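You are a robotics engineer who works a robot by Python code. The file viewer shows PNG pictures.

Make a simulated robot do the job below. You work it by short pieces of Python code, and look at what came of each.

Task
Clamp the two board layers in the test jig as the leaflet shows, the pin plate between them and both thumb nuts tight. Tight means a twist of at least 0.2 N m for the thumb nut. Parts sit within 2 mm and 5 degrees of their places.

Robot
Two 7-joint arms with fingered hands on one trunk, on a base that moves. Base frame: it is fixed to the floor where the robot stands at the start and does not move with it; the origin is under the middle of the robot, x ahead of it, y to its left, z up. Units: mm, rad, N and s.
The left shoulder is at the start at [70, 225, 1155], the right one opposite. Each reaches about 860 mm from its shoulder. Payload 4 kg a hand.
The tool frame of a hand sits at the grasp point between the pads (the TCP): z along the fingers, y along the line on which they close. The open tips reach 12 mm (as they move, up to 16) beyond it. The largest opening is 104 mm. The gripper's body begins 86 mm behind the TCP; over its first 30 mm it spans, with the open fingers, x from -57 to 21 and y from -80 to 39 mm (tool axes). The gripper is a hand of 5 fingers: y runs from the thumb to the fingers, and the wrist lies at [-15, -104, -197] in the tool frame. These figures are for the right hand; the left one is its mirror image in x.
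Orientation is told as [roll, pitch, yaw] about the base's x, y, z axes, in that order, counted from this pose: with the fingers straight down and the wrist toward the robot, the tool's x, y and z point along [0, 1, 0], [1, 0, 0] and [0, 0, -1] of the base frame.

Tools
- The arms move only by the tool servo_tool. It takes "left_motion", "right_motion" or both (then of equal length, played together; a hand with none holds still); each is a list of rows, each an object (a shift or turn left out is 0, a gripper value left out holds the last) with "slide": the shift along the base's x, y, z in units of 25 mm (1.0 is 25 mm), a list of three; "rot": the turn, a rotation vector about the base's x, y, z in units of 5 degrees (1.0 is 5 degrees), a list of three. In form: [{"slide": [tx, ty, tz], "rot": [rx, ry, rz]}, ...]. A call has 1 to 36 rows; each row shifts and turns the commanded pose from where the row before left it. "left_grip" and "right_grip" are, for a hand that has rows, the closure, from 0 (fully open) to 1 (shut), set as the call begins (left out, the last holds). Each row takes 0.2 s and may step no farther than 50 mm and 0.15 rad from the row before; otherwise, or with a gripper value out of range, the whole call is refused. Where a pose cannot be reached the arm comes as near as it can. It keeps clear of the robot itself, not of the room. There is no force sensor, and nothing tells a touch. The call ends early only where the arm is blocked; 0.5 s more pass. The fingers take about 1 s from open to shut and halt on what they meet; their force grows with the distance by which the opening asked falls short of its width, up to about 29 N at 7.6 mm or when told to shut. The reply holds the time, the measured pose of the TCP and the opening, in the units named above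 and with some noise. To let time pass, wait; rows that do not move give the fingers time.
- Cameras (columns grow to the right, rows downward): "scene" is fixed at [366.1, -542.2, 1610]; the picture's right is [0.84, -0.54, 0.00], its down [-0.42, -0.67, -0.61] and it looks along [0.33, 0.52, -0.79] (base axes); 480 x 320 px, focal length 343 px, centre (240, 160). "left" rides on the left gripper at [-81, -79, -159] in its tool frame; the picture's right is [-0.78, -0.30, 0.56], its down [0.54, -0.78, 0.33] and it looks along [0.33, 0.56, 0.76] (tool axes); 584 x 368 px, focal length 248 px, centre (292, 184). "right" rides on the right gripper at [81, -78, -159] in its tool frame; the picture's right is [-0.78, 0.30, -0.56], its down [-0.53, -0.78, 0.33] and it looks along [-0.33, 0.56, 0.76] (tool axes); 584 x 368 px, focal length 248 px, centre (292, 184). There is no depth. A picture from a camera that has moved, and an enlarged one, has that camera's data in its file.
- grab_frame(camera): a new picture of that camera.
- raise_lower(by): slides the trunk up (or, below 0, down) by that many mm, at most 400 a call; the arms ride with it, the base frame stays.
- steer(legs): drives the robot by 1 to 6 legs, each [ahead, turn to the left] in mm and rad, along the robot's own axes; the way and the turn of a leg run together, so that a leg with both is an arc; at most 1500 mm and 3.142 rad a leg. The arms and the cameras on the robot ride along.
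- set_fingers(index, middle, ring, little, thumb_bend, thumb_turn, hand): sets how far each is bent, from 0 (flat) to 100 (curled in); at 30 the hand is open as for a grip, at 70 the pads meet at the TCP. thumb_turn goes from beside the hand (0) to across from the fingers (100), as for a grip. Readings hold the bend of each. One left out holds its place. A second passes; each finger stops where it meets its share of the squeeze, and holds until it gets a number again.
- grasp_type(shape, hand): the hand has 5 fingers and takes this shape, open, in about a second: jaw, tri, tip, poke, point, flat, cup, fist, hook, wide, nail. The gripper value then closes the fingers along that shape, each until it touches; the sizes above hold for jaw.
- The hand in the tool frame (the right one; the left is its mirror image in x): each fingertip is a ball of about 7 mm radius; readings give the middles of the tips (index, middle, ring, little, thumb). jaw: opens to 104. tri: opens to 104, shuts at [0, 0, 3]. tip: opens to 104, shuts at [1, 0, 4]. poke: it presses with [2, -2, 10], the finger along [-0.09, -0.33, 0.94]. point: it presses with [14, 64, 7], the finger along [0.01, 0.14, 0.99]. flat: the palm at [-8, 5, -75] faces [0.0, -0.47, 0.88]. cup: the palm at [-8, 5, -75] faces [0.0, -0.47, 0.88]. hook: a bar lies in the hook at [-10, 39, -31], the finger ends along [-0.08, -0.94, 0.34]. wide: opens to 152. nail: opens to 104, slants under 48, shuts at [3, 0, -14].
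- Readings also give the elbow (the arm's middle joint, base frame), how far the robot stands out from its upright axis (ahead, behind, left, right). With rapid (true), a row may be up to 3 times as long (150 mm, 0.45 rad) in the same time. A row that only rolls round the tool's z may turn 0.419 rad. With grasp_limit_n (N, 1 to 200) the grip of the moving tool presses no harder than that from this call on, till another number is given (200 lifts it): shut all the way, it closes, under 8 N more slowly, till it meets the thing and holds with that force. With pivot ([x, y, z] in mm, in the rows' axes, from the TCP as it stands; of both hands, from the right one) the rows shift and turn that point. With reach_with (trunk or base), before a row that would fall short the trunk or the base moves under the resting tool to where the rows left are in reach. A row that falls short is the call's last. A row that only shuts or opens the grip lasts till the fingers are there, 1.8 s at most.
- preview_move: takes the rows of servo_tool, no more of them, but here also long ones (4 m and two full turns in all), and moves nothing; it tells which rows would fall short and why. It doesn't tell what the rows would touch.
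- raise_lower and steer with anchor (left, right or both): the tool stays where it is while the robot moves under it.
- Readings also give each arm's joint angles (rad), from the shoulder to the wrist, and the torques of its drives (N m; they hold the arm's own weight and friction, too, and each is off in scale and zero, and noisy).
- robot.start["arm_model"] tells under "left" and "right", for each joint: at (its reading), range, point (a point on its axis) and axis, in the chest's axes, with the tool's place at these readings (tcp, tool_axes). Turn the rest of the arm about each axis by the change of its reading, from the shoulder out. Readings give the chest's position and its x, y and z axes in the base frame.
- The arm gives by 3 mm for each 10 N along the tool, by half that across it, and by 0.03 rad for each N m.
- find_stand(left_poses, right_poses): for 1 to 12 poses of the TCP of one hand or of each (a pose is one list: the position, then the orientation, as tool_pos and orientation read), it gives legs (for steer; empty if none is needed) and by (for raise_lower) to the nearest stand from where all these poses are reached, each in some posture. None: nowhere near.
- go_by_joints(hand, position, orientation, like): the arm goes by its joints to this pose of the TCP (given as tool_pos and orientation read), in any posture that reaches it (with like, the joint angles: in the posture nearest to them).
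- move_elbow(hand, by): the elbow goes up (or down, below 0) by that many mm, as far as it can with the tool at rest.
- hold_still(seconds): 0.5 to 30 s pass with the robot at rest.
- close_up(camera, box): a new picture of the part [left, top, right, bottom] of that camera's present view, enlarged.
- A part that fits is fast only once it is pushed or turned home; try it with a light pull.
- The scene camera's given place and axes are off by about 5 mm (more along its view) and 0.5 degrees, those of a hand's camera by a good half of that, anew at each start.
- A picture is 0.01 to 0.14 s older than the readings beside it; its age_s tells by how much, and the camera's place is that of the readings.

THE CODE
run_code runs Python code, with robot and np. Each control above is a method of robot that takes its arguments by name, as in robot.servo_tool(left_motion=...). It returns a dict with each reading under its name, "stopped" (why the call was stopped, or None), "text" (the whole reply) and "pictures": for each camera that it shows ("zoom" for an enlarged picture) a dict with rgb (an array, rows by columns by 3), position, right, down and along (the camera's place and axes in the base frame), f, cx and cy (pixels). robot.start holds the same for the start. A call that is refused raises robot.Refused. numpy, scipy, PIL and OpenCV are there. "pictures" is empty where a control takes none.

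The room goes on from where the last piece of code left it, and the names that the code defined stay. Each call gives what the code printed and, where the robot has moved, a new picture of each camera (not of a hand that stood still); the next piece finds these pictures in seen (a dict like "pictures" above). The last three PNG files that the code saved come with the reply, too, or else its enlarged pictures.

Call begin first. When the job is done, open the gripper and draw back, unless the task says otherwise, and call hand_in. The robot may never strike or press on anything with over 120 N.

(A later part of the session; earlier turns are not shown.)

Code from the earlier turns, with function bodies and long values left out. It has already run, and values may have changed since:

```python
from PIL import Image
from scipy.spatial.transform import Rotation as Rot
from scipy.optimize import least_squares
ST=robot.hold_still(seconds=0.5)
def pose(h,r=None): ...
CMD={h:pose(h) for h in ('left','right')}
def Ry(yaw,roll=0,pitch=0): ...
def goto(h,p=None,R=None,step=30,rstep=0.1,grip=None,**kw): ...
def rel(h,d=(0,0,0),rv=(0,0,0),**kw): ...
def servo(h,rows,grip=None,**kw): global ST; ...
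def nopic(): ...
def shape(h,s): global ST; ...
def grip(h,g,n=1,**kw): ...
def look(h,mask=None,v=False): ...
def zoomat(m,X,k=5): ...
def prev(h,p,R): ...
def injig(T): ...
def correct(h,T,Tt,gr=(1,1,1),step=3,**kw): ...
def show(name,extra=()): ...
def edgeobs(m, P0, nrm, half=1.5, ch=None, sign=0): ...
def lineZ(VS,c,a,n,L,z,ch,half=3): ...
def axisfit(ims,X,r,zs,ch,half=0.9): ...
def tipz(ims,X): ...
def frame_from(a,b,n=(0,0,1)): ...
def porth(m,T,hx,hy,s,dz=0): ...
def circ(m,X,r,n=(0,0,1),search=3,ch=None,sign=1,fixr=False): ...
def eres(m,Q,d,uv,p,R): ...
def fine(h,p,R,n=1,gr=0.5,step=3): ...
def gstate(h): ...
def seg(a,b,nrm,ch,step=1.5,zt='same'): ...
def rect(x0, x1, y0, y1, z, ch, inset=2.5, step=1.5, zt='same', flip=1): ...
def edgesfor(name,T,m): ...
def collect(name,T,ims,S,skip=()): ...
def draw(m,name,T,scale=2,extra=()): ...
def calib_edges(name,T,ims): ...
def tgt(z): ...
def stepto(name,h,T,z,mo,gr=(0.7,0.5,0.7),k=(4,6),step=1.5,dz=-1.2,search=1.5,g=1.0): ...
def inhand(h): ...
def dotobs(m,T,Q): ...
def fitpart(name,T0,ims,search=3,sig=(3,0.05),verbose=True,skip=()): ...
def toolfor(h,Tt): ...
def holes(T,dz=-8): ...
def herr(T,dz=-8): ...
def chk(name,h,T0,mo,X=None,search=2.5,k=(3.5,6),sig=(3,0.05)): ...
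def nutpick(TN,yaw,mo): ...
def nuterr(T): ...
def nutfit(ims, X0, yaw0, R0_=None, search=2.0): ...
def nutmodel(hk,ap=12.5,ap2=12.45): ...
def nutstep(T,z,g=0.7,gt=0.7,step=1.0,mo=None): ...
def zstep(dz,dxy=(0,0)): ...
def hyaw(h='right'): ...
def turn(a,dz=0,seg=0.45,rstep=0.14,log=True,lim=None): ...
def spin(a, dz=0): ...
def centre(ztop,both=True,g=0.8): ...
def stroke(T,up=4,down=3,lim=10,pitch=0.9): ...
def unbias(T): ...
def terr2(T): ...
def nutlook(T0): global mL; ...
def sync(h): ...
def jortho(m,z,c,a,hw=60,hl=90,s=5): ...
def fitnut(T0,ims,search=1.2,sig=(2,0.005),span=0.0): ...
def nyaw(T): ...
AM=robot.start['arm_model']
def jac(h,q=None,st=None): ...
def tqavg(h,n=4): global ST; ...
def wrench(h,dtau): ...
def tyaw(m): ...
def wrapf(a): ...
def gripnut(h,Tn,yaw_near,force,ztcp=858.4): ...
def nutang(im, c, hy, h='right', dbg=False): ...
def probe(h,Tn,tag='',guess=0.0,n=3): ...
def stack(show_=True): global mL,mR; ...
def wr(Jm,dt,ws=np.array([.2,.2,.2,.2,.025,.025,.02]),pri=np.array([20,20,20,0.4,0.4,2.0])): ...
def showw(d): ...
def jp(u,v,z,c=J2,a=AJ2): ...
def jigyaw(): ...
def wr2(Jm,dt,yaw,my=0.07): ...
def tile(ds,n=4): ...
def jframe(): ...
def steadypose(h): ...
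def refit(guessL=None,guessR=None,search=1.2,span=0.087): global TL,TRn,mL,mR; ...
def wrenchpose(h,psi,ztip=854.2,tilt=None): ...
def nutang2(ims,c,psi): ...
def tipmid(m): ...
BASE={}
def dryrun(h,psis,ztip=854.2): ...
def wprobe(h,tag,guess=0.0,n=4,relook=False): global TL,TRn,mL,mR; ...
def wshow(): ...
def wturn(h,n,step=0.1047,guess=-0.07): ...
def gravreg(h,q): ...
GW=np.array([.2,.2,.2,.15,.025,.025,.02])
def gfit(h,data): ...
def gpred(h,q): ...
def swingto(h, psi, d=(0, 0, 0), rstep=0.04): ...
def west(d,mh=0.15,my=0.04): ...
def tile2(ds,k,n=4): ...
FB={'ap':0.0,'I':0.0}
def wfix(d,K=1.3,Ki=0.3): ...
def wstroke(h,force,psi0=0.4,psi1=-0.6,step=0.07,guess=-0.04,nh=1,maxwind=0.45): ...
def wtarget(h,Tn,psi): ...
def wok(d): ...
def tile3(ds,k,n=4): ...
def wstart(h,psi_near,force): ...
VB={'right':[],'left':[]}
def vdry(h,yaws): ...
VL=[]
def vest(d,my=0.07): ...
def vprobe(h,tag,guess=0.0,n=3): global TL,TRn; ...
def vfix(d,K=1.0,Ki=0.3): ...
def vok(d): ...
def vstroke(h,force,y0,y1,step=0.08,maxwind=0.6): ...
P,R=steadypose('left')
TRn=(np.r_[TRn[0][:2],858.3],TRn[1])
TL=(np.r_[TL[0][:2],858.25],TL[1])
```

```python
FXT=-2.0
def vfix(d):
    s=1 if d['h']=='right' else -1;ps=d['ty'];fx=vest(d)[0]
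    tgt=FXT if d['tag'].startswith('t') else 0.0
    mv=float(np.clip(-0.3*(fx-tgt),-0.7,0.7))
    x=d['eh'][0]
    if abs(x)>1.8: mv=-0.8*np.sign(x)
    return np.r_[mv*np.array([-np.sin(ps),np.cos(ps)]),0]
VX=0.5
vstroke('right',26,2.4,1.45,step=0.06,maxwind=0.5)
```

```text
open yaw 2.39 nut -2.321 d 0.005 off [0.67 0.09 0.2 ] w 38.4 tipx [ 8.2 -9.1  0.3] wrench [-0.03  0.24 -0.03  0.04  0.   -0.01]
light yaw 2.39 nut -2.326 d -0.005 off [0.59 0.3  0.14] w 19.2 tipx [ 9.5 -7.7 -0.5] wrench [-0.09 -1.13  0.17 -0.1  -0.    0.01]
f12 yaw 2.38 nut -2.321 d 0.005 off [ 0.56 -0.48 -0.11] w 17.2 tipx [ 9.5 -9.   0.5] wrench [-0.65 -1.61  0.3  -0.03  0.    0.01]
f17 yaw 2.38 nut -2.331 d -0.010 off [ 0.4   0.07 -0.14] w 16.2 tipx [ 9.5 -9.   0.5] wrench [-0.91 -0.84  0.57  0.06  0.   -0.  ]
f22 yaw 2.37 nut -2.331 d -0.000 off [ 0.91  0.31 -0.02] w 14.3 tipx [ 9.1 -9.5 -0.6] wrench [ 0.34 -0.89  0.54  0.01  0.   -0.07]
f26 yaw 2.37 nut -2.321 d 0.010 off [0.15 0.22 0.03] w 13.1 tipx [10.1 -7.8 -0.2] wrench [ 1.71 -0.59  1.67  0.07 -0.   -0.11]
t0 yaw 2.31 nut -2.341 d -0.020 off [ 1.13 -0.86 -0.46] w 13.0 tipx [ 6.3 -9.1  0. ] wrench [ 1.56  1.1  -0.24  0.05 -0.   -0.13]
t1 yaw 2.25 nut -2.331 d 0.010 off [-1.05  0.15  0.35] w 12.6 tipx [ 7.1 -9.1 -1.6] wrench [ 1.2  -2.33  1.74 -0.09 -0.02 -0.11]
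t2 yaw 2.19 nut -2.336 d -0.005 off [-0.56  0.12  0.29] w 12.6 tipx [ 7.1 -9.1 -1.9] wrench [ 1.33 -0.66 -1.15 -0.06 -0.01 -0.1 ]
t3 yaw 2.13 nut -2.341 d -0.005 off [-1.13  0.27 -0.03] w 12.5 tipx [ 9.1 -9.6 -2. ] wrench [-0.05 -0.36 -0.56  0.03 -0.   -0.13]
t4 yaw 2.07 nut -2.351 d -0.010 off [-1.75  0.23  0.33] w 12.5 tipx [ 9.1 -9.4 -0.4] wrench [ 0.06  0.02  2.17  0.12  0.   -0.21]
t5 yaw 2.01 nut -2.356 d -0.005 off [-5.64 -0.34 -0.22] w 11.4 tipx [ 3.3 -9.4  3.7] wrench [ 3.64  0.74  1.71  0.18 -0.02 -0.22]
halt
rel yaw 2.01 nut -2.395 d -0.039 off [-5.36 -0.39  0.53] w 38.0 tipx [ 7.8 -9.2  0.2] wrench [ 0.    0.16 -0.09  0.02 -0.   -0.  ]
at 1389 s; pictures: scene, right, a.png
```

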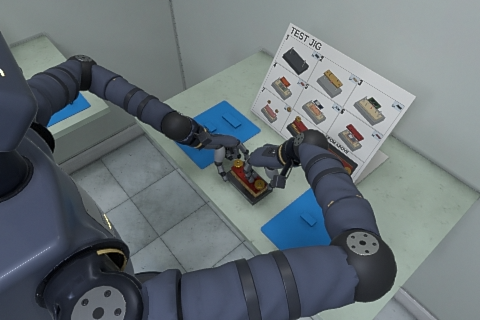

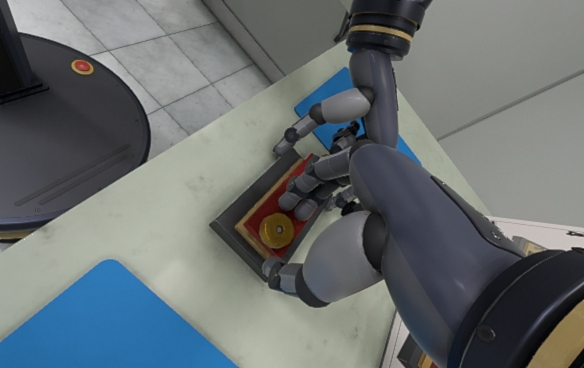

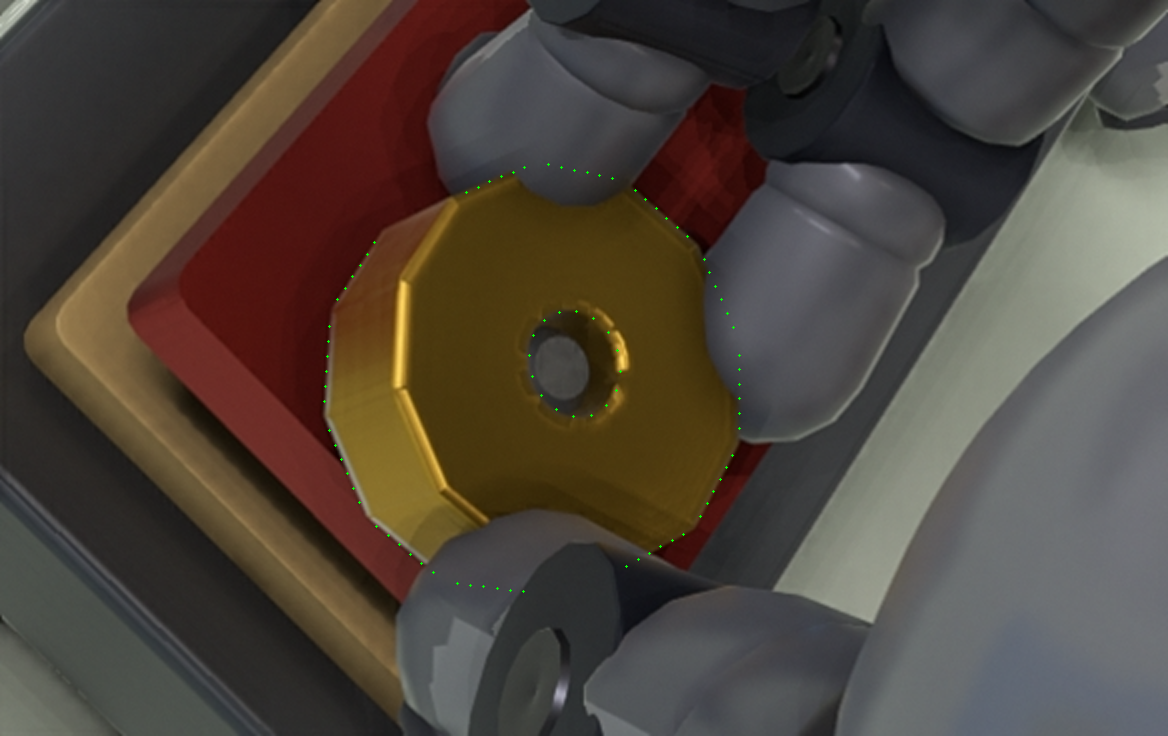

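```python
m=look('right');sync('right');goto('right',VL[-1]['p']+[0,0,0.5],None,step=2)
goto('right',None,Ry(1.45),rstep=0.1)
refit(search=2)
for d in VL[-14:]: print(d['tag'],d['p'][:2],'%.3f'%d['ny'])
Image.fromarray(tile([d for d in VL[-9:-1]])).save('a.png')
```

```text
L [664.9  -51.83 858.18] rel -2.945 circ [(0, 0), (1, 0)] res [ 0.19 -0.12 -0.05 -0.1 ] edges 140 med 0.03 dots []
R [ 677.05 -141.2   858.2 ] rel -2.503 circ [(0, 0), (1, 0)] res [ 0.18  0.02  0.05 -0.25] edges 144 med 0.03 dots []
jig (array([670.97, -96.51]), np.float64(0.13510983982815672))
rel [ 680.62 -139.73] -2.326
open [ 680.52 -139.7 ] -2.321
light [ 680.55 -139.6 ] -2.326
f12 [ 680.54 -139.65] -2.321
f17 [ 680.45 -139.73] -2.331
f22 [ 680.43 -139.67] -2.331
f26 [ 680.42 -139.66] -2.321
t0 [ 680.47 -139.75] -2.341
t1 [ 680.15 -139.89] -2.331
t2 [ 680.23 -139.79] -2.336
t3 [ 680.21 -139.87] -2.341
t4 [ 680.17 -139.84] -2.351
t5 [ 679.56 -140.25] -2.356
rel [ 678.08 -140.85] -2.395
at 1392 s; pictures: scene, right, a.png
```

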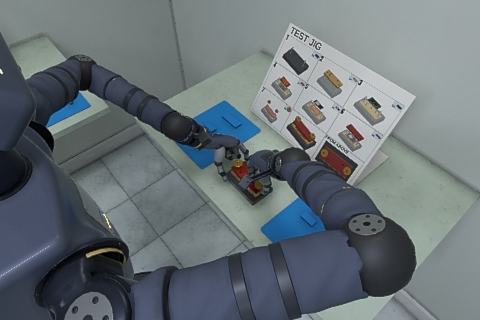

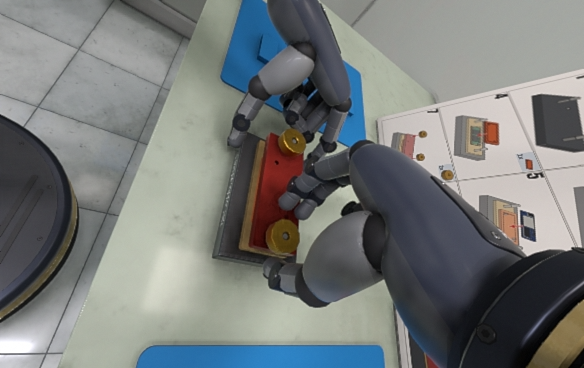

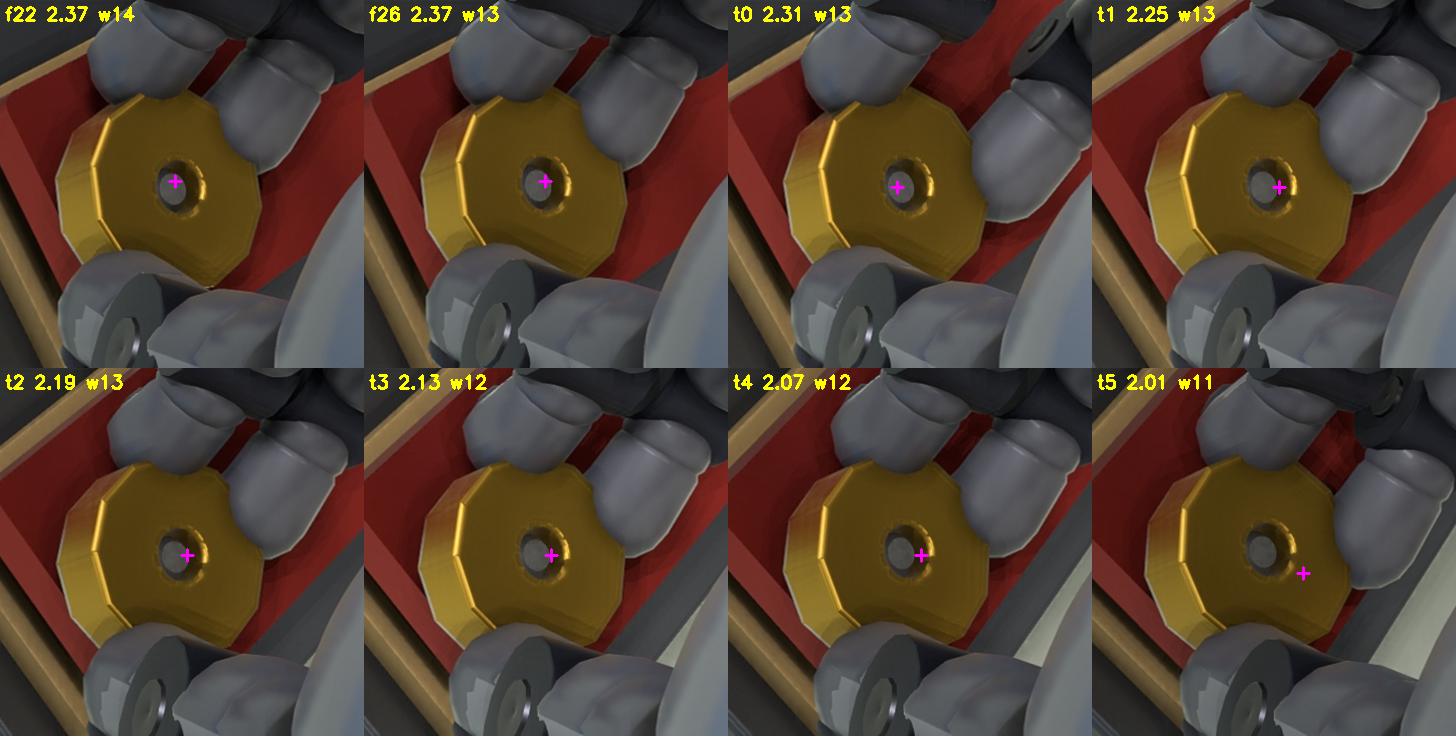

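```python
def snap(h,force,y0,ang=0.45,vx=1.0,rows=3):
    Tn=TL if h=='left' else TRn;y=y0+wrapf(nyaw(Tn)-y0);s=1 if h=='right' else -1
    goto(h,None,Ry(y+0.06),rstep=0.12)
    for dy,g in ((0.03,0.9),(0,0.6)):
        m=look(h);sync(h);e=Tn[0]+s*vx*np.array([-np.sin(y),np.cos(y),0])+[0,0,-0.4]-m['T'][0];goto(h,CMD[h][0]+g*e,Ry(y+dy),step=2,rstep=0.05)
    d=vprobe(h,'open',n=2);VB[h].append(d)
    grip(h,1.0,grasp_limit_n=7);servo(h,[{'slide':[0,0,0]}]*2)
    grip(h,1.0,n=1,grasp_limit_n=15.0)
    servo(h,[{'slide':[0,0,0]}]+[{'rot':[0,0,-ang/rows/np.radians(5)]}]*rows,grip=1.0,grasp_limit_n=float(force))
    e=dict(d);e.update(tau=np.array(ST[h+'_joint torques']),q=np.array(ST[h+'_joint angles']),J=jac(h)[0],ty=hyaw(h));w=ST[h+'_width'];tips=np.array(ST[h+'_fingertips'])[[0,1,4],0]
    grip(h,0.64)
    print('   end of stroke: w',w,'tipx',tips,'wrench',vest(e))
    vprobe(h,'rel',guess=-0.1,n=1)
def setz():
    global TL,TRn
    TRn=(np.r_[TRn[0][:2],858.25],TRn[1]);TL=(np.r_[TL[0][:2],858.2],TL[1])
setz()
for k in range(2):
    snap('right',25,2.0,ang=0.45)
    goto('right',None,Ry(1.45),rstep=0.1);refit(search=1.5);setz()
nopic()
```

```text
open yaw 1.82 nut -2.365 d 0.003 off [ 1.01 -0.12 -0.25] w 38.0 tipx [ 7.8 -9.2  0.2] wrench [0.04 0.31 0.06 0.07 0.01 0.01]
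   end of stroke: w 13.3 tipx [  9.8 -10.3  -5.5] wrench [-2.28  0.45  0.41  0.16 -0.01 -0.23]
rel yaw 1.37 nut -2.365 d 0.000 off [ 1.76 -0.55 -0.23] w 35.5 tipx [ 8.4 -9.7  0.2] wrench [ 0.02  0.35 -0.39  0.05 -0.   -0.01]
L [664.7  -51.77 858.14] rel -2.946 circ [(1, 0)] res [-0.05 -0.04] edges 140 med 0.05 dots []
R [ 677.22 -141.08  858.23] rel -2.508 circ [(0, 0), (1, 0)] res [ 0.27  0.01  0.06 -0.18] edges 144 med 0.05 dots []
jig (array([670.96, -96.42]), np.float64(0.1393128256203735))
open yaw 1.82 nut -2.365 d 0.004 off [0.89 0.03 0.14] w 35.4 tipx [ 8.4 -9.7  0.2] wrench [-0.06 -0.06 -0.02  0.01 -0.01 -0.02]
   end of stroke: w 11.4 tipx [11.7 -7.7 -5. ] wrench [-0.99  0.2   3.72  0.25  0.01 -0.06]
rel yaw 1.37 nut -2.365 d 0.000 off [ 1.81 -0.56  0.69] w 38.4 tipx [ 8.9 -9.8  0.1] wrench [ 0.15 -0.58 -0.09 -0.1   0.01  0.02]
L [664.55 -51.68 858.24] rel -2.943 circ [(1, 0)] res [-0.07 -0.1 ] edges 140 med 0.03 dots []
R [ 677.79 -140.85  858.29] rel -2.509 circ [(0, 0), (1, 0)] res [ 0.21  0.01  0.05 -0.24] edges 143 med 0.02 dots []
jig (array([671.17, -96.27]), np.float64(0.14741514580091053))
at 1412 s; pictures: scene, z.png
```

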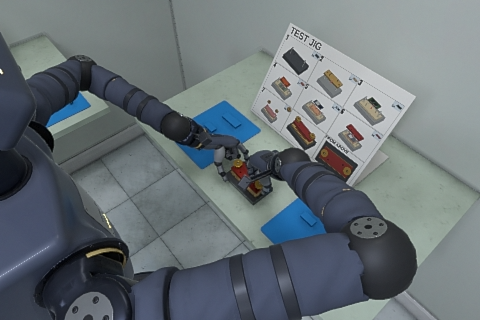

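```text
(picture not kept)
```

```python
print(VX,FXT,FB,GW,{h:len(BASE[h]) for h in BASE},{h:len(VB[h]) for h in VB})
for h in ('left','right'):
    print(h,pose(h)[0],hyaw(h),ST[h+'_joint angles'],ST[h+'_width'])
print([ (j['range']) for j in robot.start['arm_model']['left']['joints']] if 'joints' in robot.start['arm_model']['left'] else robot.start['arm_model']['left'])
```

```text
0.5 -2.0 {'ap': 0, 'I': 0} [0.2  0.2  0.2  0.15 0.03 0.03 0.02] {'left': 11, 'right': 11} {'right': 13, 'left': 0}
left [663.8 -44.1 818. ] 0.15841407097188595 [1.042, 0.798, -1.529, 2.056, 0.435, -0.897, 1.742] 65.5
right [ 675.4 -140.1  858. ] 1.4500000000000002 [1.847, 0.555, -2.244, 1.815, -1.18, 0.384, 2.768] 38.4
{'at': [1.14284, 0.35064, -0.71052, 1.90241, 0.63897, -2.0101, 0.869], 'range': [[-1.15192, 2.96706], [-0.40143, 2.56563], [-2.56563, 2.56563], [0.03491, 2.51327], [-2.86234, 2.86234], [-2.00713, 2.00713], [-3.00197, 3.00197]], 'point': [[69.8, 155.1, 0.1], [69.8, 225.1, 0.1], [154.4, 259.1, -38.5], [362.1, 326.2, -116.6], [402.7, 260.2, -51.5], [447.4, 114.5, 94.2], [480.4, 114.6, 50.2]], 'axis': [[0.0, -1.0, 0.0001], [0.4149, 0.0001, 0.9099], [-0.8545, -0.3435, 0.3897], [-0.0337, -0.7119, -0.7014], [-0.2119, 0.691, -0.6911], [-0.6095, -0.6462, -0.4592], [-0.6013, -0.0006, 0.799]], 'slides': [False, False, False, False, False, False, False], 'tcp': [551.7, 99.6, -103.2], 'tool_axes': [[-0.001, 1.0, 0.0001], [1.0, 0.001, -0.0007], [-0.0007, 0.0001, -1.0]]}
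at 1412 s; pictures: none, as the robot has not moved
```

```python
print(rel('right',[0,0,40],step=8), rel('right',[0,-40,60],step=15))
grip('left',0.1);servo('left',[{'slide':[0,0,0]}]*3)
print(rel('left',-90*CMD['left'][1][:,2],step=12))
refit();setz()
p,R=steadypose('right');print(p)
print(prev('right',p-110*R[:,2],R))
print(ST['right_joint angles'],ST['left_joint angles'])
```

```text
True True
True
L [664.54 -51.61 858.05] rel -2.941 circ [(0, 0)] res [ 0.12 -0.13] edges 144 med 0.05 dots []
R [ 677.71 -140.87  858.2 ] rel -2.505 circ [(0, 0), (1, 0)] res [ 0.07  0.03  0.11 -0.14] edges 142 med 0.04 dots []
jig (array([671.13, -96.24]), np.float64(0.14649675629563452))
[ 678.72 -147.68  816.8 ]
right hand would fall short: row 8, 9, 10 (row 8: the arm would meet the robot's body; short by 5.0 mm and 0.14 rad; another posture of the arm reaches the last pose; with reach_with the robot looks for a place from which the rows are in reach)
right fingertips at the last pose, as now bent (base frame): [[710.0, -187.0, 914.0], [712.0, -203.0, 906.0], [686.0, -251.0, 950.0], [687.0, -263.0, 949.0], [659.0, -203.0, 911.0]]
[2.023, 0.74, -2.142, 1.902, -1.037, 0.627, 2.681] [1.208, 0.97, -1.475, 2.189, 0.702, -0.92, 1.623]
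at 1419 s; pictures: scene, right, left, 5244_zoom.png, 5245_zoom.png, 5246_zoom.png
```

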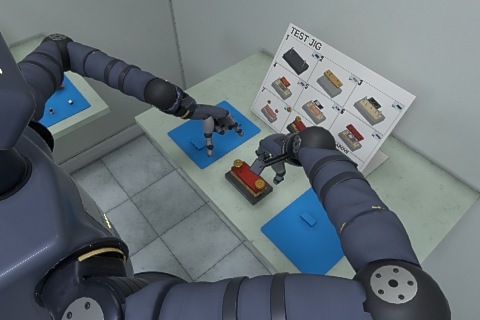

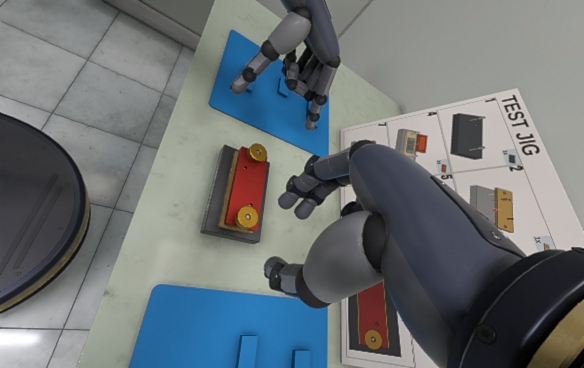

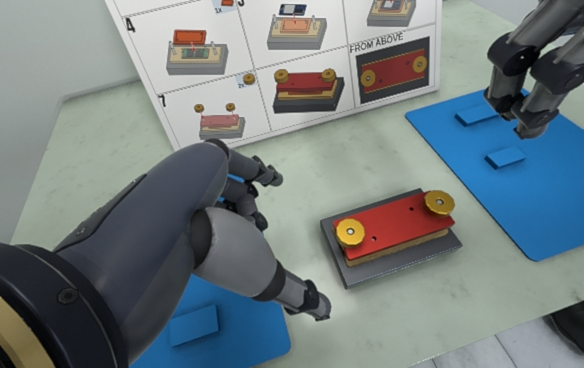

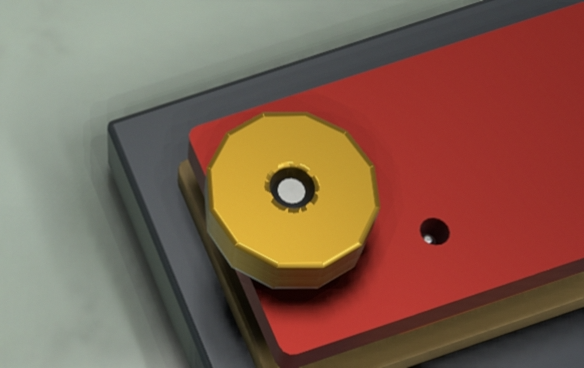

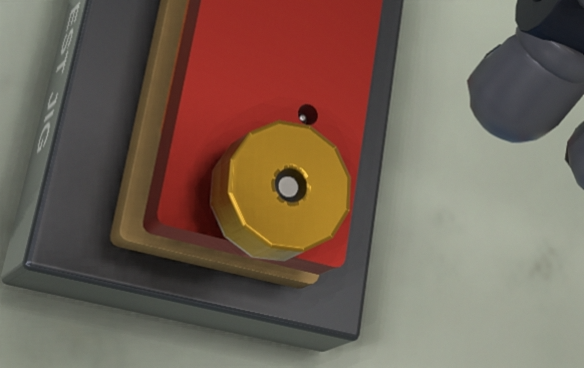

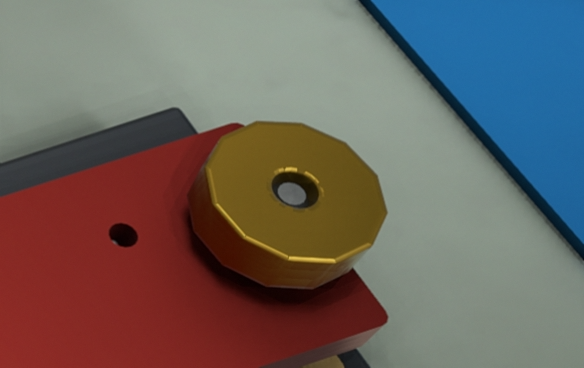

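```python
print(prev('right',np.array([600,-280,1030.]),CMD['right'][1]))
print(goto('right',np.array([640,-220,1030.]),None,step=25), goto('right',np.array([590,-290,1040.]),None,step=25))
print(ST['right_joint angles'])
```

```text
every row is in reach
right fingertips at the last pose, as now bent (base frame): [[593.0, -253.0, 1027.0], [611.0, -255.0, 1027.0], [623.0, -290.0, 1087.0], [634.0, -292.0, 1093.0], [596.0, -306.0, 1028.0]]
True True
[2.335, 1.208, -2.119, 2.225, -1.002, 0.96, 2.695]
at 1421 s; pictures: scene, right
```

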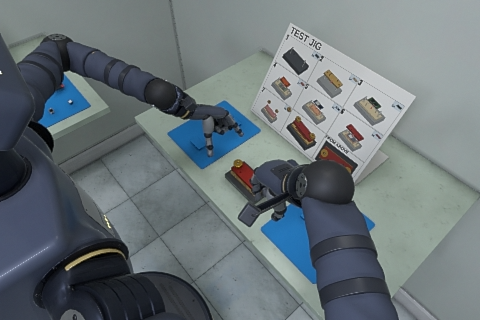

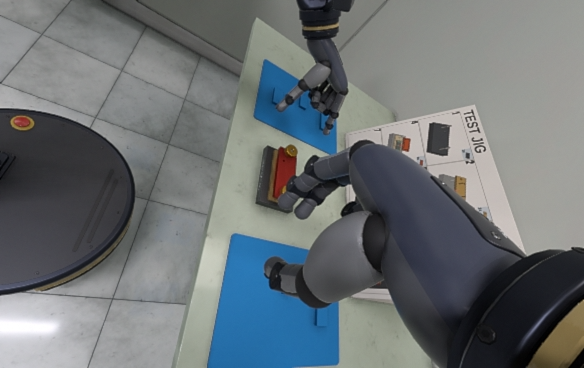

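```python
def fk(h,q):
    A=AM[h];R=np.eye(3);t=np.zeros(3);pts=[]
    for i in range(7):
        a=np.array(A['axis'][i]);p=np.array(A['point'][i]);pts.append(R@p+t)
        Ri=Rot.from_rotvec(a*(q[i]-A['at'][i])).as_matrix();t=R@(p-Ri@p)+t;R=R@Ri
    C=np.array(ST['chest axes']).T;c=np.array(ST['chest position'])
    return C@(R@np.array(A['tcp'])+t)+c,C@R@np.array(A['tool_axes']).T,[C@p+c for p in pts]
def ik(h,p,R,like):
    def res(q):
        a,B,_=fk(h,q);return np.r_[(a-p),200*Rot.from_matrix(B@R.T).as_rotvec(),0.5*(q-like)]
    rg=np.array(AM[h]['range'])
    s=least_squares(res,like,bounds=(rg[:,0]+0.05,rg[:,1]-0.05));return s.x,np.abs(s.fun[:6]).max()
q0=np.array(ST['right_joint angles']);print(fk('right',q0)[:2],pose('right'))
p,R=steadypose('right');pt=np.array([640,-260,1010.])
q1,e=ik('right',pt,R,np.array([1.2,0.97,-1.475,2.19,0.70,-0.92,1.62]));print(q1,e)
for t in np.linspace(0,1,9):
    a,B,pts=fk('right',q0+(q1-q0)*t);print(a.round(),B[:,2].round(2),pts[3].round(),pts[5].round())
print(ik('right',p,R,q1))
```

```text
(array([ 588.26, -290.47, 1041.4 ]), array([[-0.99,  0.13,  0.  ],
       [ 0.13,  0.99,  0.  ],
       [-0.  ,  0.  , -1.  ]])) (array([ 587.9, -289.8, 1041.9]), array([[-0.99,  0.13,  0.  ],
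       [ 0.13,  0.99,  0.01],
       [-0.  ,  0.01, -1.  ]]))
[ 1.41  1.29 -1.3   2.4   1.19 -0.99  1.38] 0.0010077448257984737
[ 588. -290. 1041.] [ 0.  0. -1.] [ 427. -662. 1235.] [ 589. -397. 1238.]
[ 570. -226. 1079.] [-0.05  0.34 -0.94] [ 434. -662. 1223.] [ 586. -391. 1228.]
[ 572. -184. 1127.] [-0.07  0.61 -0.79] [ 438. -662. 1210.] [ 583. -387. 1219.]
[ 595. -165. 1168.] [-0.01  0.78 -0.63] [ 441. -663. 1197.] [ 578. -384. 1210.]
[ 632. -167. 1185.] [ 0.1   0.85 -0.52] [ 443. -664. 1185.] [ 574. -383. 1202.]
[ 670. -183. 1172.] [ 0.2   0.83 -0.51] [ 443. -665. 1172.] [ 569. -382. 1194.]
[ 690. -207. 1130.] [ 0.23  0.76 -0.61] [ 441. -667. 1160.] [ 564. -382. 1187.]
[ 682. -233. 1070.] [ 0.14  0.64 -0.76] [ 439. -668. 1149.] [ 559. -383. 1180.]
[ 640. -260. 1010.] [-0.07  0.49 -0.87] [ 434. -670. 1138.] [ 553. -385. 1174.]
(array([ 0.96,  0.81, -1.43,  2.05,  0.47, -0.89,  1.63]), np.float64(0.0017595258758870945))
at 1421 s; pictures: none, as the robot has not moved
```

```python
ST=robot.go_by_joints(hand='right',position=pt.tolist(),orientation=[-(-1)*0.52,0,float(jigyaw())],like=q1.tolist())
print(ST['stopped'],ST['right_joint angles'],pose('right'),R)
CMD['right']=(pt.copy(),R.copy())
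shape('right','tip');grip('right',0.1)
print(prev('right',p-100*R[:,2],R))
```

```text
None [1.475, 1.3, -1.346, 2.396, 1.215, -0.988, 1.377] (array([ 639.9, -259.5, 1009.9]), array([[-0.13,  0.99, -0.07],
       [ 0.86,  0.15,  0.49],
       [ 0.5 ,  0.  , -0.87]])) [[-0.13  0.99 -0.07]
 [ 0.86  0.15  0.49]
 [ 0.5   0.   -0.87]]
every row is in reach
right fingertips at the last pose, as now bent (base frame): [[735.0, -187.0, 899.0], [687.0, -228.0, 940.0], [686.0, -247.0, 940.0], [687.0, -259.0, 940.0], [630.0, -204.0, 902.0]]
at 1426 s; pictures: scene, right
```

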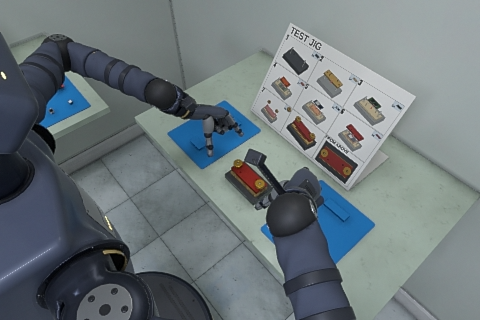

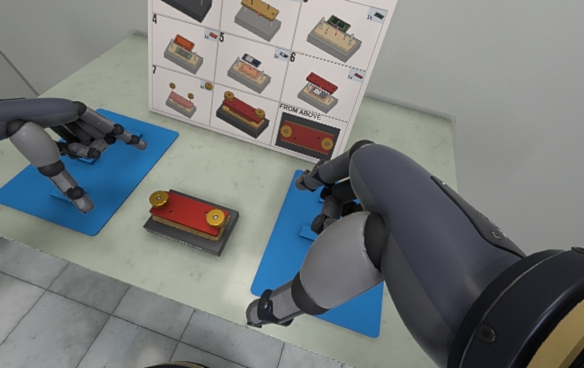

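```python
p,R=steadypose('right')
print(goto('right',p-100*R[:,2],R,step=25))
print(goto('right',p-40*R[:,2],R,step=12))
m=fine('right',p-40*R[:,2],R,n=2);sync('right')
print(ST['right_fingertips'],ST['right_width'])
```

```text
True
True
fine (72, 55, 0.11) remaining [ 0.1   0.09 -0.24] [-2.95 -2.4  -1.11]
[[-0.3, 48.6, 4.7], [-9.1, -3.1, -46.9], [-25.1, -7.1, -56.2], [-35.7, -7.6, -62.4], [0.3, -54.7, 3.5]] 93.2
at 1430 s; pictures: scene, right, 5271_zoom.png, 5272_zoom.png, 5273_zoom.png
```

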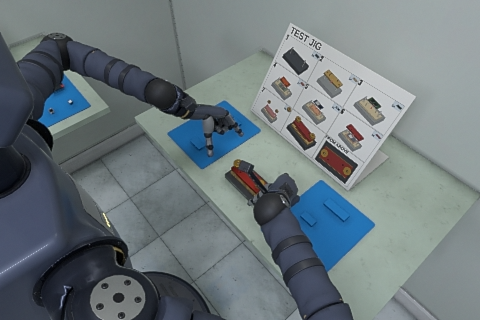

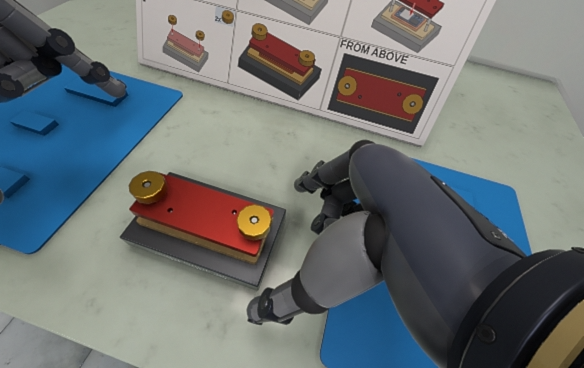

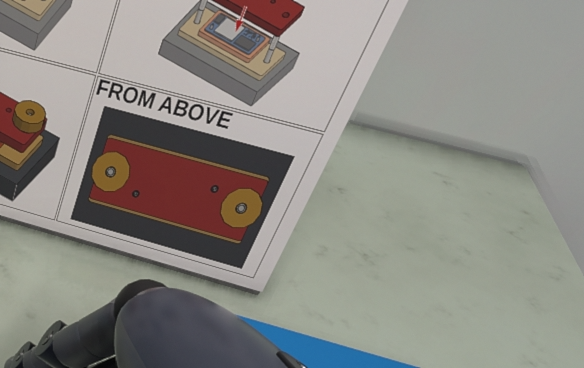

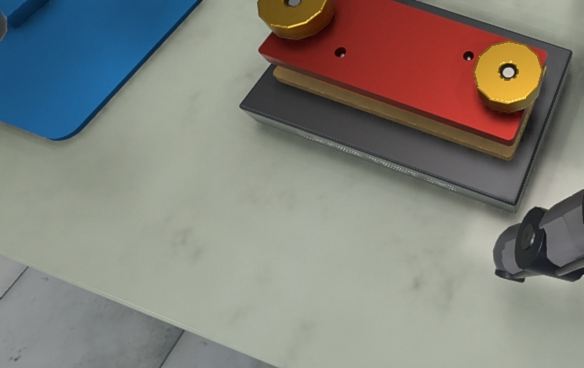

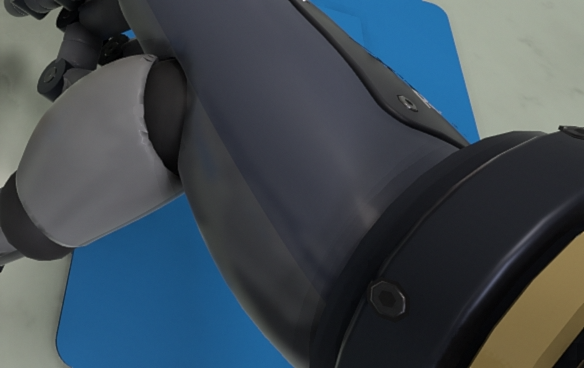

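```python
print(goto('right',p-10*R[:,2],R,step=8))
m=fine('right',p-10*R[:,2],R,n=1);sync('right')
print(rel('right',10*R[:,2],step=4))
m=fine('right',p,R,n=1);sync('right')
grip('right',0.25);print(ST['right_fingertips'],ST['right_width'])
grip('right',1.0,grasp_limit_n=5);servo('right',[{'slide':[0,0,0]}]*4);print(ST['right_fingertips'],ST['right_width'])
grip('right',1.0,grasp_limit_n=12);print(ST['right_fingertips'],ST['right_width'])
grip('right',1.0,grasp_limit_n=24);servo('right',[{'slide':[0,0,0]}]*2);print(ST['right_fingertips'],ST['right_width'])
refit();setz()
```

```text
True
fine (60, 46, 0.15) remaining [-0.55 -0.41 -0.4 ] [ 1.19  4.5  -1.27]
True
fine (54, 42, 0.13) remaining [ 0.34  0.16 -0.6 ] [ 1.43  4.17 -1.17]
[[1.3, 41.5, 6.5], [-9.1, -3.4, -53.5], [-25.3, -6.4, -61.1], [-35.8, -8.1, -67.8], [-0.4, -40.9, 3.2]] 78.5
[[0.0, 46.3, 5.6], [-8.6, -3.3, -58.2], [-25.9, -2.9, -65.1], [-36.9, -5.0, -69.7], [0.4, -42.0, 3.6]] 82.6
[[0.9, 42.9, 6.5], [-8.6, -3.3, -58.2], [-24.7, -5.0, -64.8], [-37.7, -6.3, -70.4], [0.9, -41.5, 3.0]] 79.3
[[0.7, 41.9, 6.6], [-8.6, -3.3, -58.2], [-24.7, -5.0, -64.8], [-37.6, -5.2, -69.3], [0.9, -41.5, 3.0]] 76.6
L [664.58 -51.61 858.04] rel -2.937 circ [(0, 0)] res [-0.16 -0.2 ] edges 142 med 0.04 dots []
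R [ 677.76 -140.87  858.21] rel -2.506 circ [(0, 0), (1, 0)] res [ 0.04 -0.13  0.09 -0.15] edges 140 med 0.04 dots []
jig (array([671.17, -96.24]), np.float64(0.1465515267694295))
at 1438 s; pictures: scene, right, 5310_zoom.png, 5311_zoom.png, 5312_zoom.png
```

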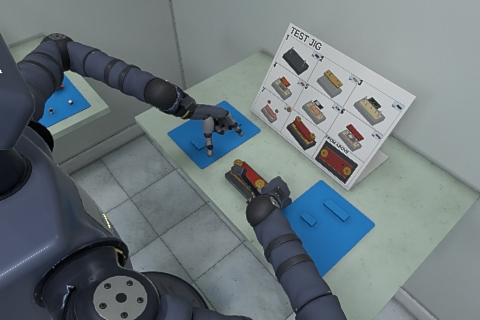

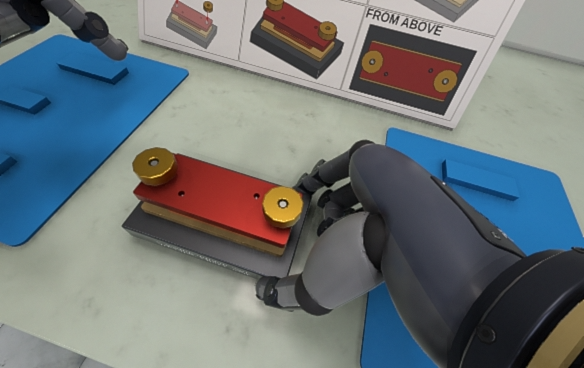

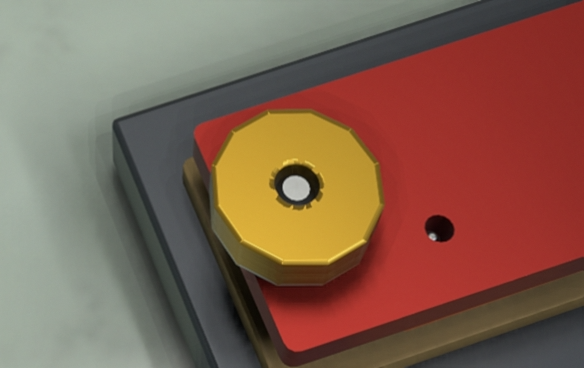

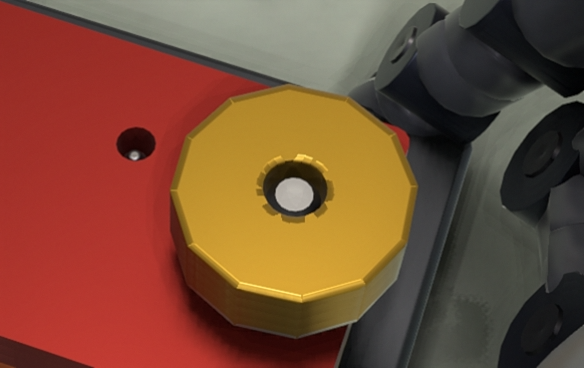

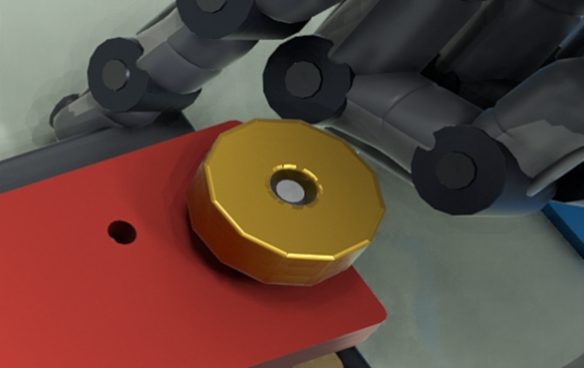

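```python
servo('right',[{'slide':[0,0,0]}]*5,grip=1.0,grasp_limit_n=24);print(ST['right_fingertips'],ST['right_width'])
print(ST['text'])
pl=np.r_[TL[0][:2],858+70]
for y in (0.0,-0.4,-0.7,-1.2,-1.6,-2.0):
    print(y,prev('left',pl,Ry(y)).split('\n')[0])
```

```text
[[0.7, 41.9, 6.6], [-8.6, -3.3, -58.2], [-24.7, -5.0, -64.8], [-37.6, -5.2, -69.3], [0.9, -41.5, 3.0]] 76.7
clock: 1439.3
left_tool_pos: [656.5, -0.2, 895.4]
left_orientation: [-0.517, -0.002, 0.156]
left_width: 95.8
left_shape: tip
left_bend: [33.0, 93.0, 95.0, 96.0, 33.0, 97.0]
left_fingertips: [[0.0, 53.2, 3.9], [8.0, -3.8, -47.2], [24.6, -6.4, -55.4], [35.7, -7.6, -61.7], [0.2, -53.9, 3.2]]
left_joint angles: [1.213, 0.97, -1.482, 2.187, 0.7, -0.916, 1.627]
left_joint torques: [9.73, 2.33, 8.21, 2.46, -0.68, 0.64, -0.03]
left_elbow: [372.0, 353.8, 1083.0]
right_tool_pos: [677.1, -148.6, 816.3]
right_orientation: [0.518, 0.007, 0.142]
right_width: 76.7
right_shape: tip
right_bend: [41.0, 100.0, 100.0, 100.0, 46.0, 100.0]
right_fingertips: [[0.7, 41.9, 6.6], [-8.6, -3.3, -58.2], [-24.7, -5.0, -64.8], [-37.6, -5.2, -69.3], [0.9, -41.5, 3.0]]
right_joint angles: [1.049, 0.819, -1.531, 2.053, 0.468, -0.864, 1.709]
right_joint torques: [16.39, 3.02, 10.04, 0.69, -0.88, 0.28, 0.15]
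right_elbow: [521.8, -570.2, 1030.4]
right joints allow a turn about the tool's z of: [1.92, -6.109]
trunk travel left (down, up): [-647.0, 293.0]
robot x, y, heading: [184.6, -164.2, 0.14]
stands out: [556.0, 270.0, 551.0, 517.0]
chest position: [182.0, -162.5, 1150.9]
chest axes: [[0.9902, 0.1398, 0.0003], [-0.1398, 0.9902, 0.0], [-0.0003, 0.0, 1.0]]
0.0 every row is in reach
-0.4 every row is in reach
-0.7 every row is in reach
-1.2 every row is in reach
-1.6 every row is in reach
-2.0 every row is in reach
at 1439 s; pictures: scene
```

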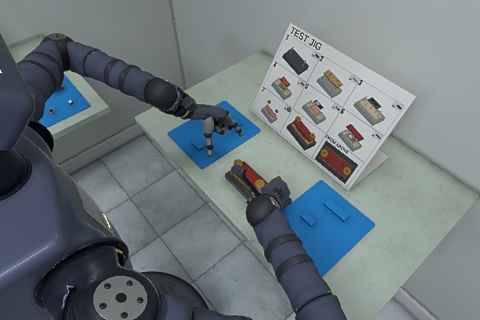

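```python
mR=look('right');mL=look('left')
T=mR['T'];tips=np.array(ST['right_fingertips']);W=T[0]+tips@T[1].T
c,a,u,v=jframe();print(np.c_[(W[:,:2]-c)@u[:2],(W[:,:2]-c)@v[:2],W[:,2]])
Image.fromarray(zoomat(mR,W[4],4)['rgb']).save('a.png');Image.fromarray(zoomat(mR,W[0],4)['rgb']).save('b.png');Image.fromarray(zoomat(mL,W[0],5)['rgb']).save('c.png')
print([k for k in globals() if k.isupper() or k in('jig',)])
```

```text
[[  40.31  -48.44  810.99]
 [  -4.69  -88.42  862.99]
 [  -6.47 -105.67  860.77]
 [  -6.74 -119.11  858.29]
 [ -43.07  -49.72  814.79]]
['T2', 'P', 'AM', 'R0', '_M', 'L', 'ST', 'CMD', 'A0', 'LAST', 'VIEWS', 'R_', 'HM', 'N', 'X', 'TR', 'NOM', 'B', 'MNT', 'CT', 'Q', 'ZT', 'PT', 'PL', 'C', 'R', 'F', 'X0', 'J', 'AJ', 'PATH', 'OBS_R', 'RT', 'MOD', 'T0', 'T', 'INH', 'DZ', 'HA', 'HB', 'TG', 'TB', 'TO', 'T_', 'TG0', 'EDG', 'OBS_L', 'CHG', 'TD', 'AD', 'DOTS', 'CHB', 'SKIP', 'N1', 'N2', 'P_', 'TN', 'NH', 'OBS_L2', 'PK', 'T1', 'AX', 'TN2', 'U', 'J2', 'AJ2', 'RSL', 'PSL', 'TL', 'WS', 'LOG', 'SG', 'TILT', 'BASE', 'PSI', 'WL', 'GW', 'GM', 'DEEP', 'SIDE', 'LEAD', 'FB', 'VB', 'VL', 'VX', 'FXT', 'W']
at 1439 s; pictures: a.png, b.png, c.png
```

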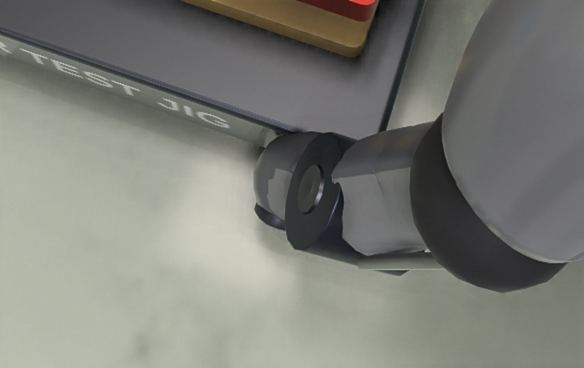

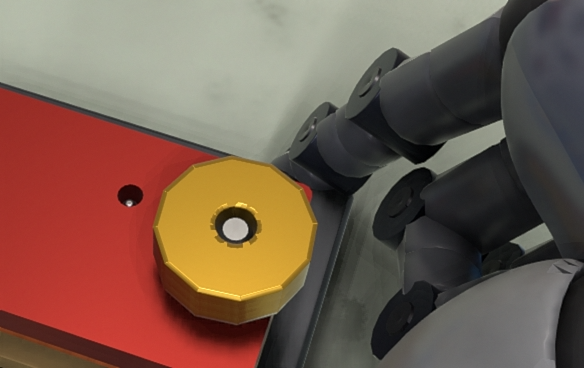

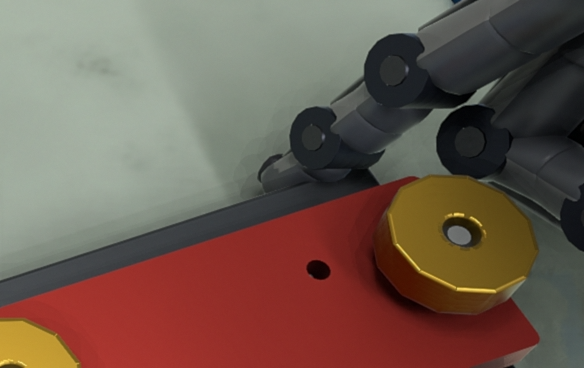

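```python
print(rel('left',[0,0,40],step=15))
shape('left','tri');grip('left',0.64)
pl=np.r_[TL[0][:2],858+45]
print(goto('left',pl+[0,15,30],Ry(-0.6),step=15,rstep=0.1))
print(goto('left',pl,Ry(-0.9),step=10,rstep=0.1))
print(ST['left_joint angles'],[l for l in ST['text'].split('\n') if 'allow' in l])
m=fine('left',pl,Ry(-0.9),n=1);sync('left')
```

```text
True
True
True
[1.489, 0.709, -1.644, 1.937, 1.309, -0.843, 0.26] ["left joints allow a turn about the tool's z of: [3.142, -2.618]"]
fine (43, 55, 0.09) remaining [0.49 0.16 0.29] [1.4  3.64 1.91]
at 1448 s; pictures: scene, left, 5344_zoom.png, 5345_zoom.png, 5346_zoom.png
```

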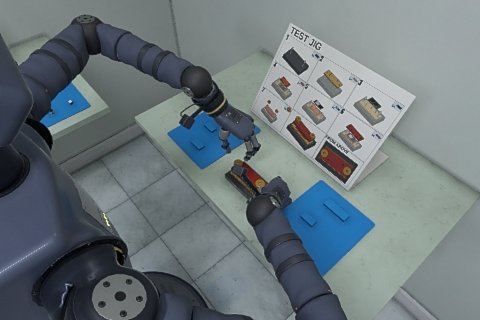

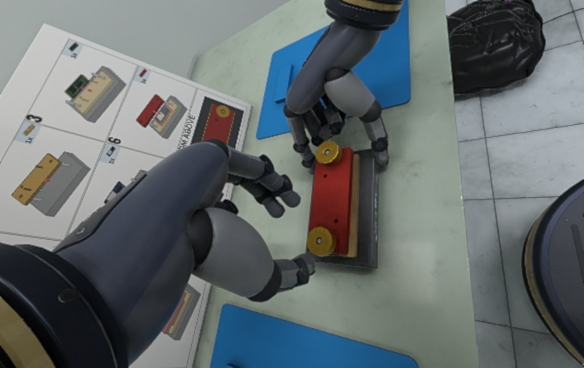

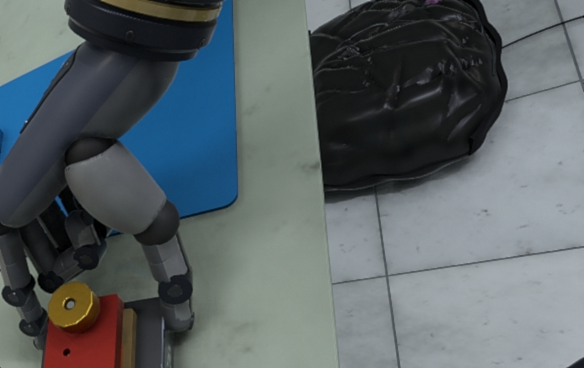

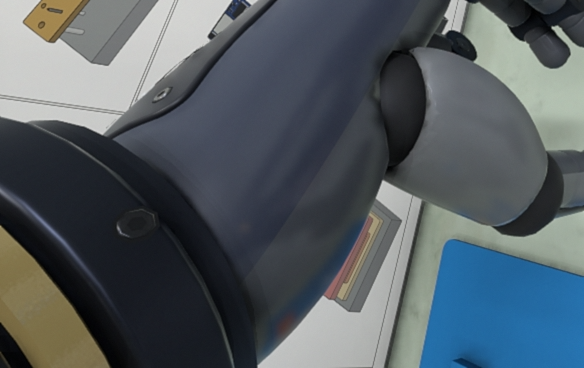

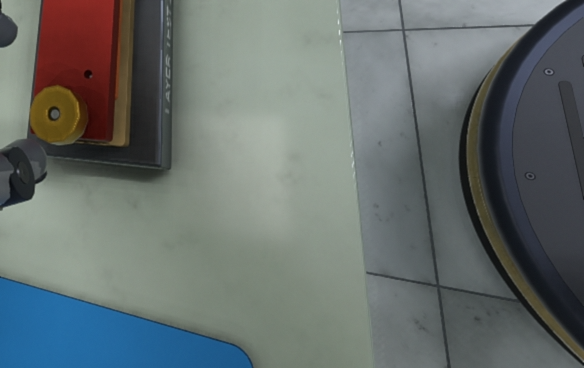

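```python
print(goto('left',np.r_[TL[0][:2],858+14],Ry(-0.9),step=8))
m=fine('left',np.r_[TL[0][:2],858+14],Ry(-0.9),n=1);sync('left')
print(ST['left_fingertips'],ST['left_width'])
print(goto('left',np.r_[TL[0][:2],857.8],Ry(-0.9),step=4))
m=fine('left',np.r_[TL[0][:2],857.8],Ry(-0.9),n=1);sync('left')
vdry('left',[-0.8,-1.0,-1.2,-1.4,-1.6,-1.8])
r=gfit('left',BASE['left']+VB['left']);print(r[-6:])
```

```text
True
fine (42, 54, 0.09) remaining [ 0.12 -0.06 -0.38] [1.5  3.49 1.09]
[[-7.9, 25.7, 3.9], [8.8, 25.3, 4.0], [24.6, -6.4, -55.4], [35.7, -7.6, -61.7], [0.0, -26.8, 3.1]] 35.5
True
fine (38, 57, 0.08) remaining [ 0.35 -0.28  0.6 ] [1.12 4.17 1.39]
-0.80 [12.27  0.98  9.15  2.16 -0.29  0.77  0.04] [664.7 -51.5 857.3]
-1.00 [12.92  0.88  9.27  1.93 -0.1   0.84  0.03] [664.4 -50.3 857.6]
-1.20 [13.09  0.98  9.31  1.63  0.1   0.82  0.01] [664.6 -51.3 857.7]
-1.40 [13.41  0.81  9.22  1.85  0.3   0.71  0.02] [664.  -51.  858.3]
-1.60 [14.06  0.8   9.14  1.9   0.46  0.55  0.03] [664.2 -51.9 857.6]
-1.80 [14.32  0.61  9.18  1.96  0.59  0.44  0.02] [663.8 -51.6 857.8]
scales [1.   1.   1.   1.   1.01 0.99 1.  ] rms [0.11 0.09 0.06 0.06 0.01 0.01 0.01]
[[-0.16  0.07  0.03  0.11 -0.   -0.01  0.02]
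 [ 0.18  0.02  0.06  0.01 -0.    0.    0.  ]
 [-0.03  0.18  0.03 -0.09 -0.    0.   -0.01]
 [-0.05 -0.04 -0.08  0.02  0.01 -0.   -0.01]
 [ 0.08 -0.03 -0.09  0.   -0.   -0.01  0.01]
 [-0.06 -0.15  0.08 -0.01 -0.    0.01 -0.01]]
at 1476 s; pictures: scene, left, 5365_zoom.png, 5366_zoom.png, 5367_zoom.png
```

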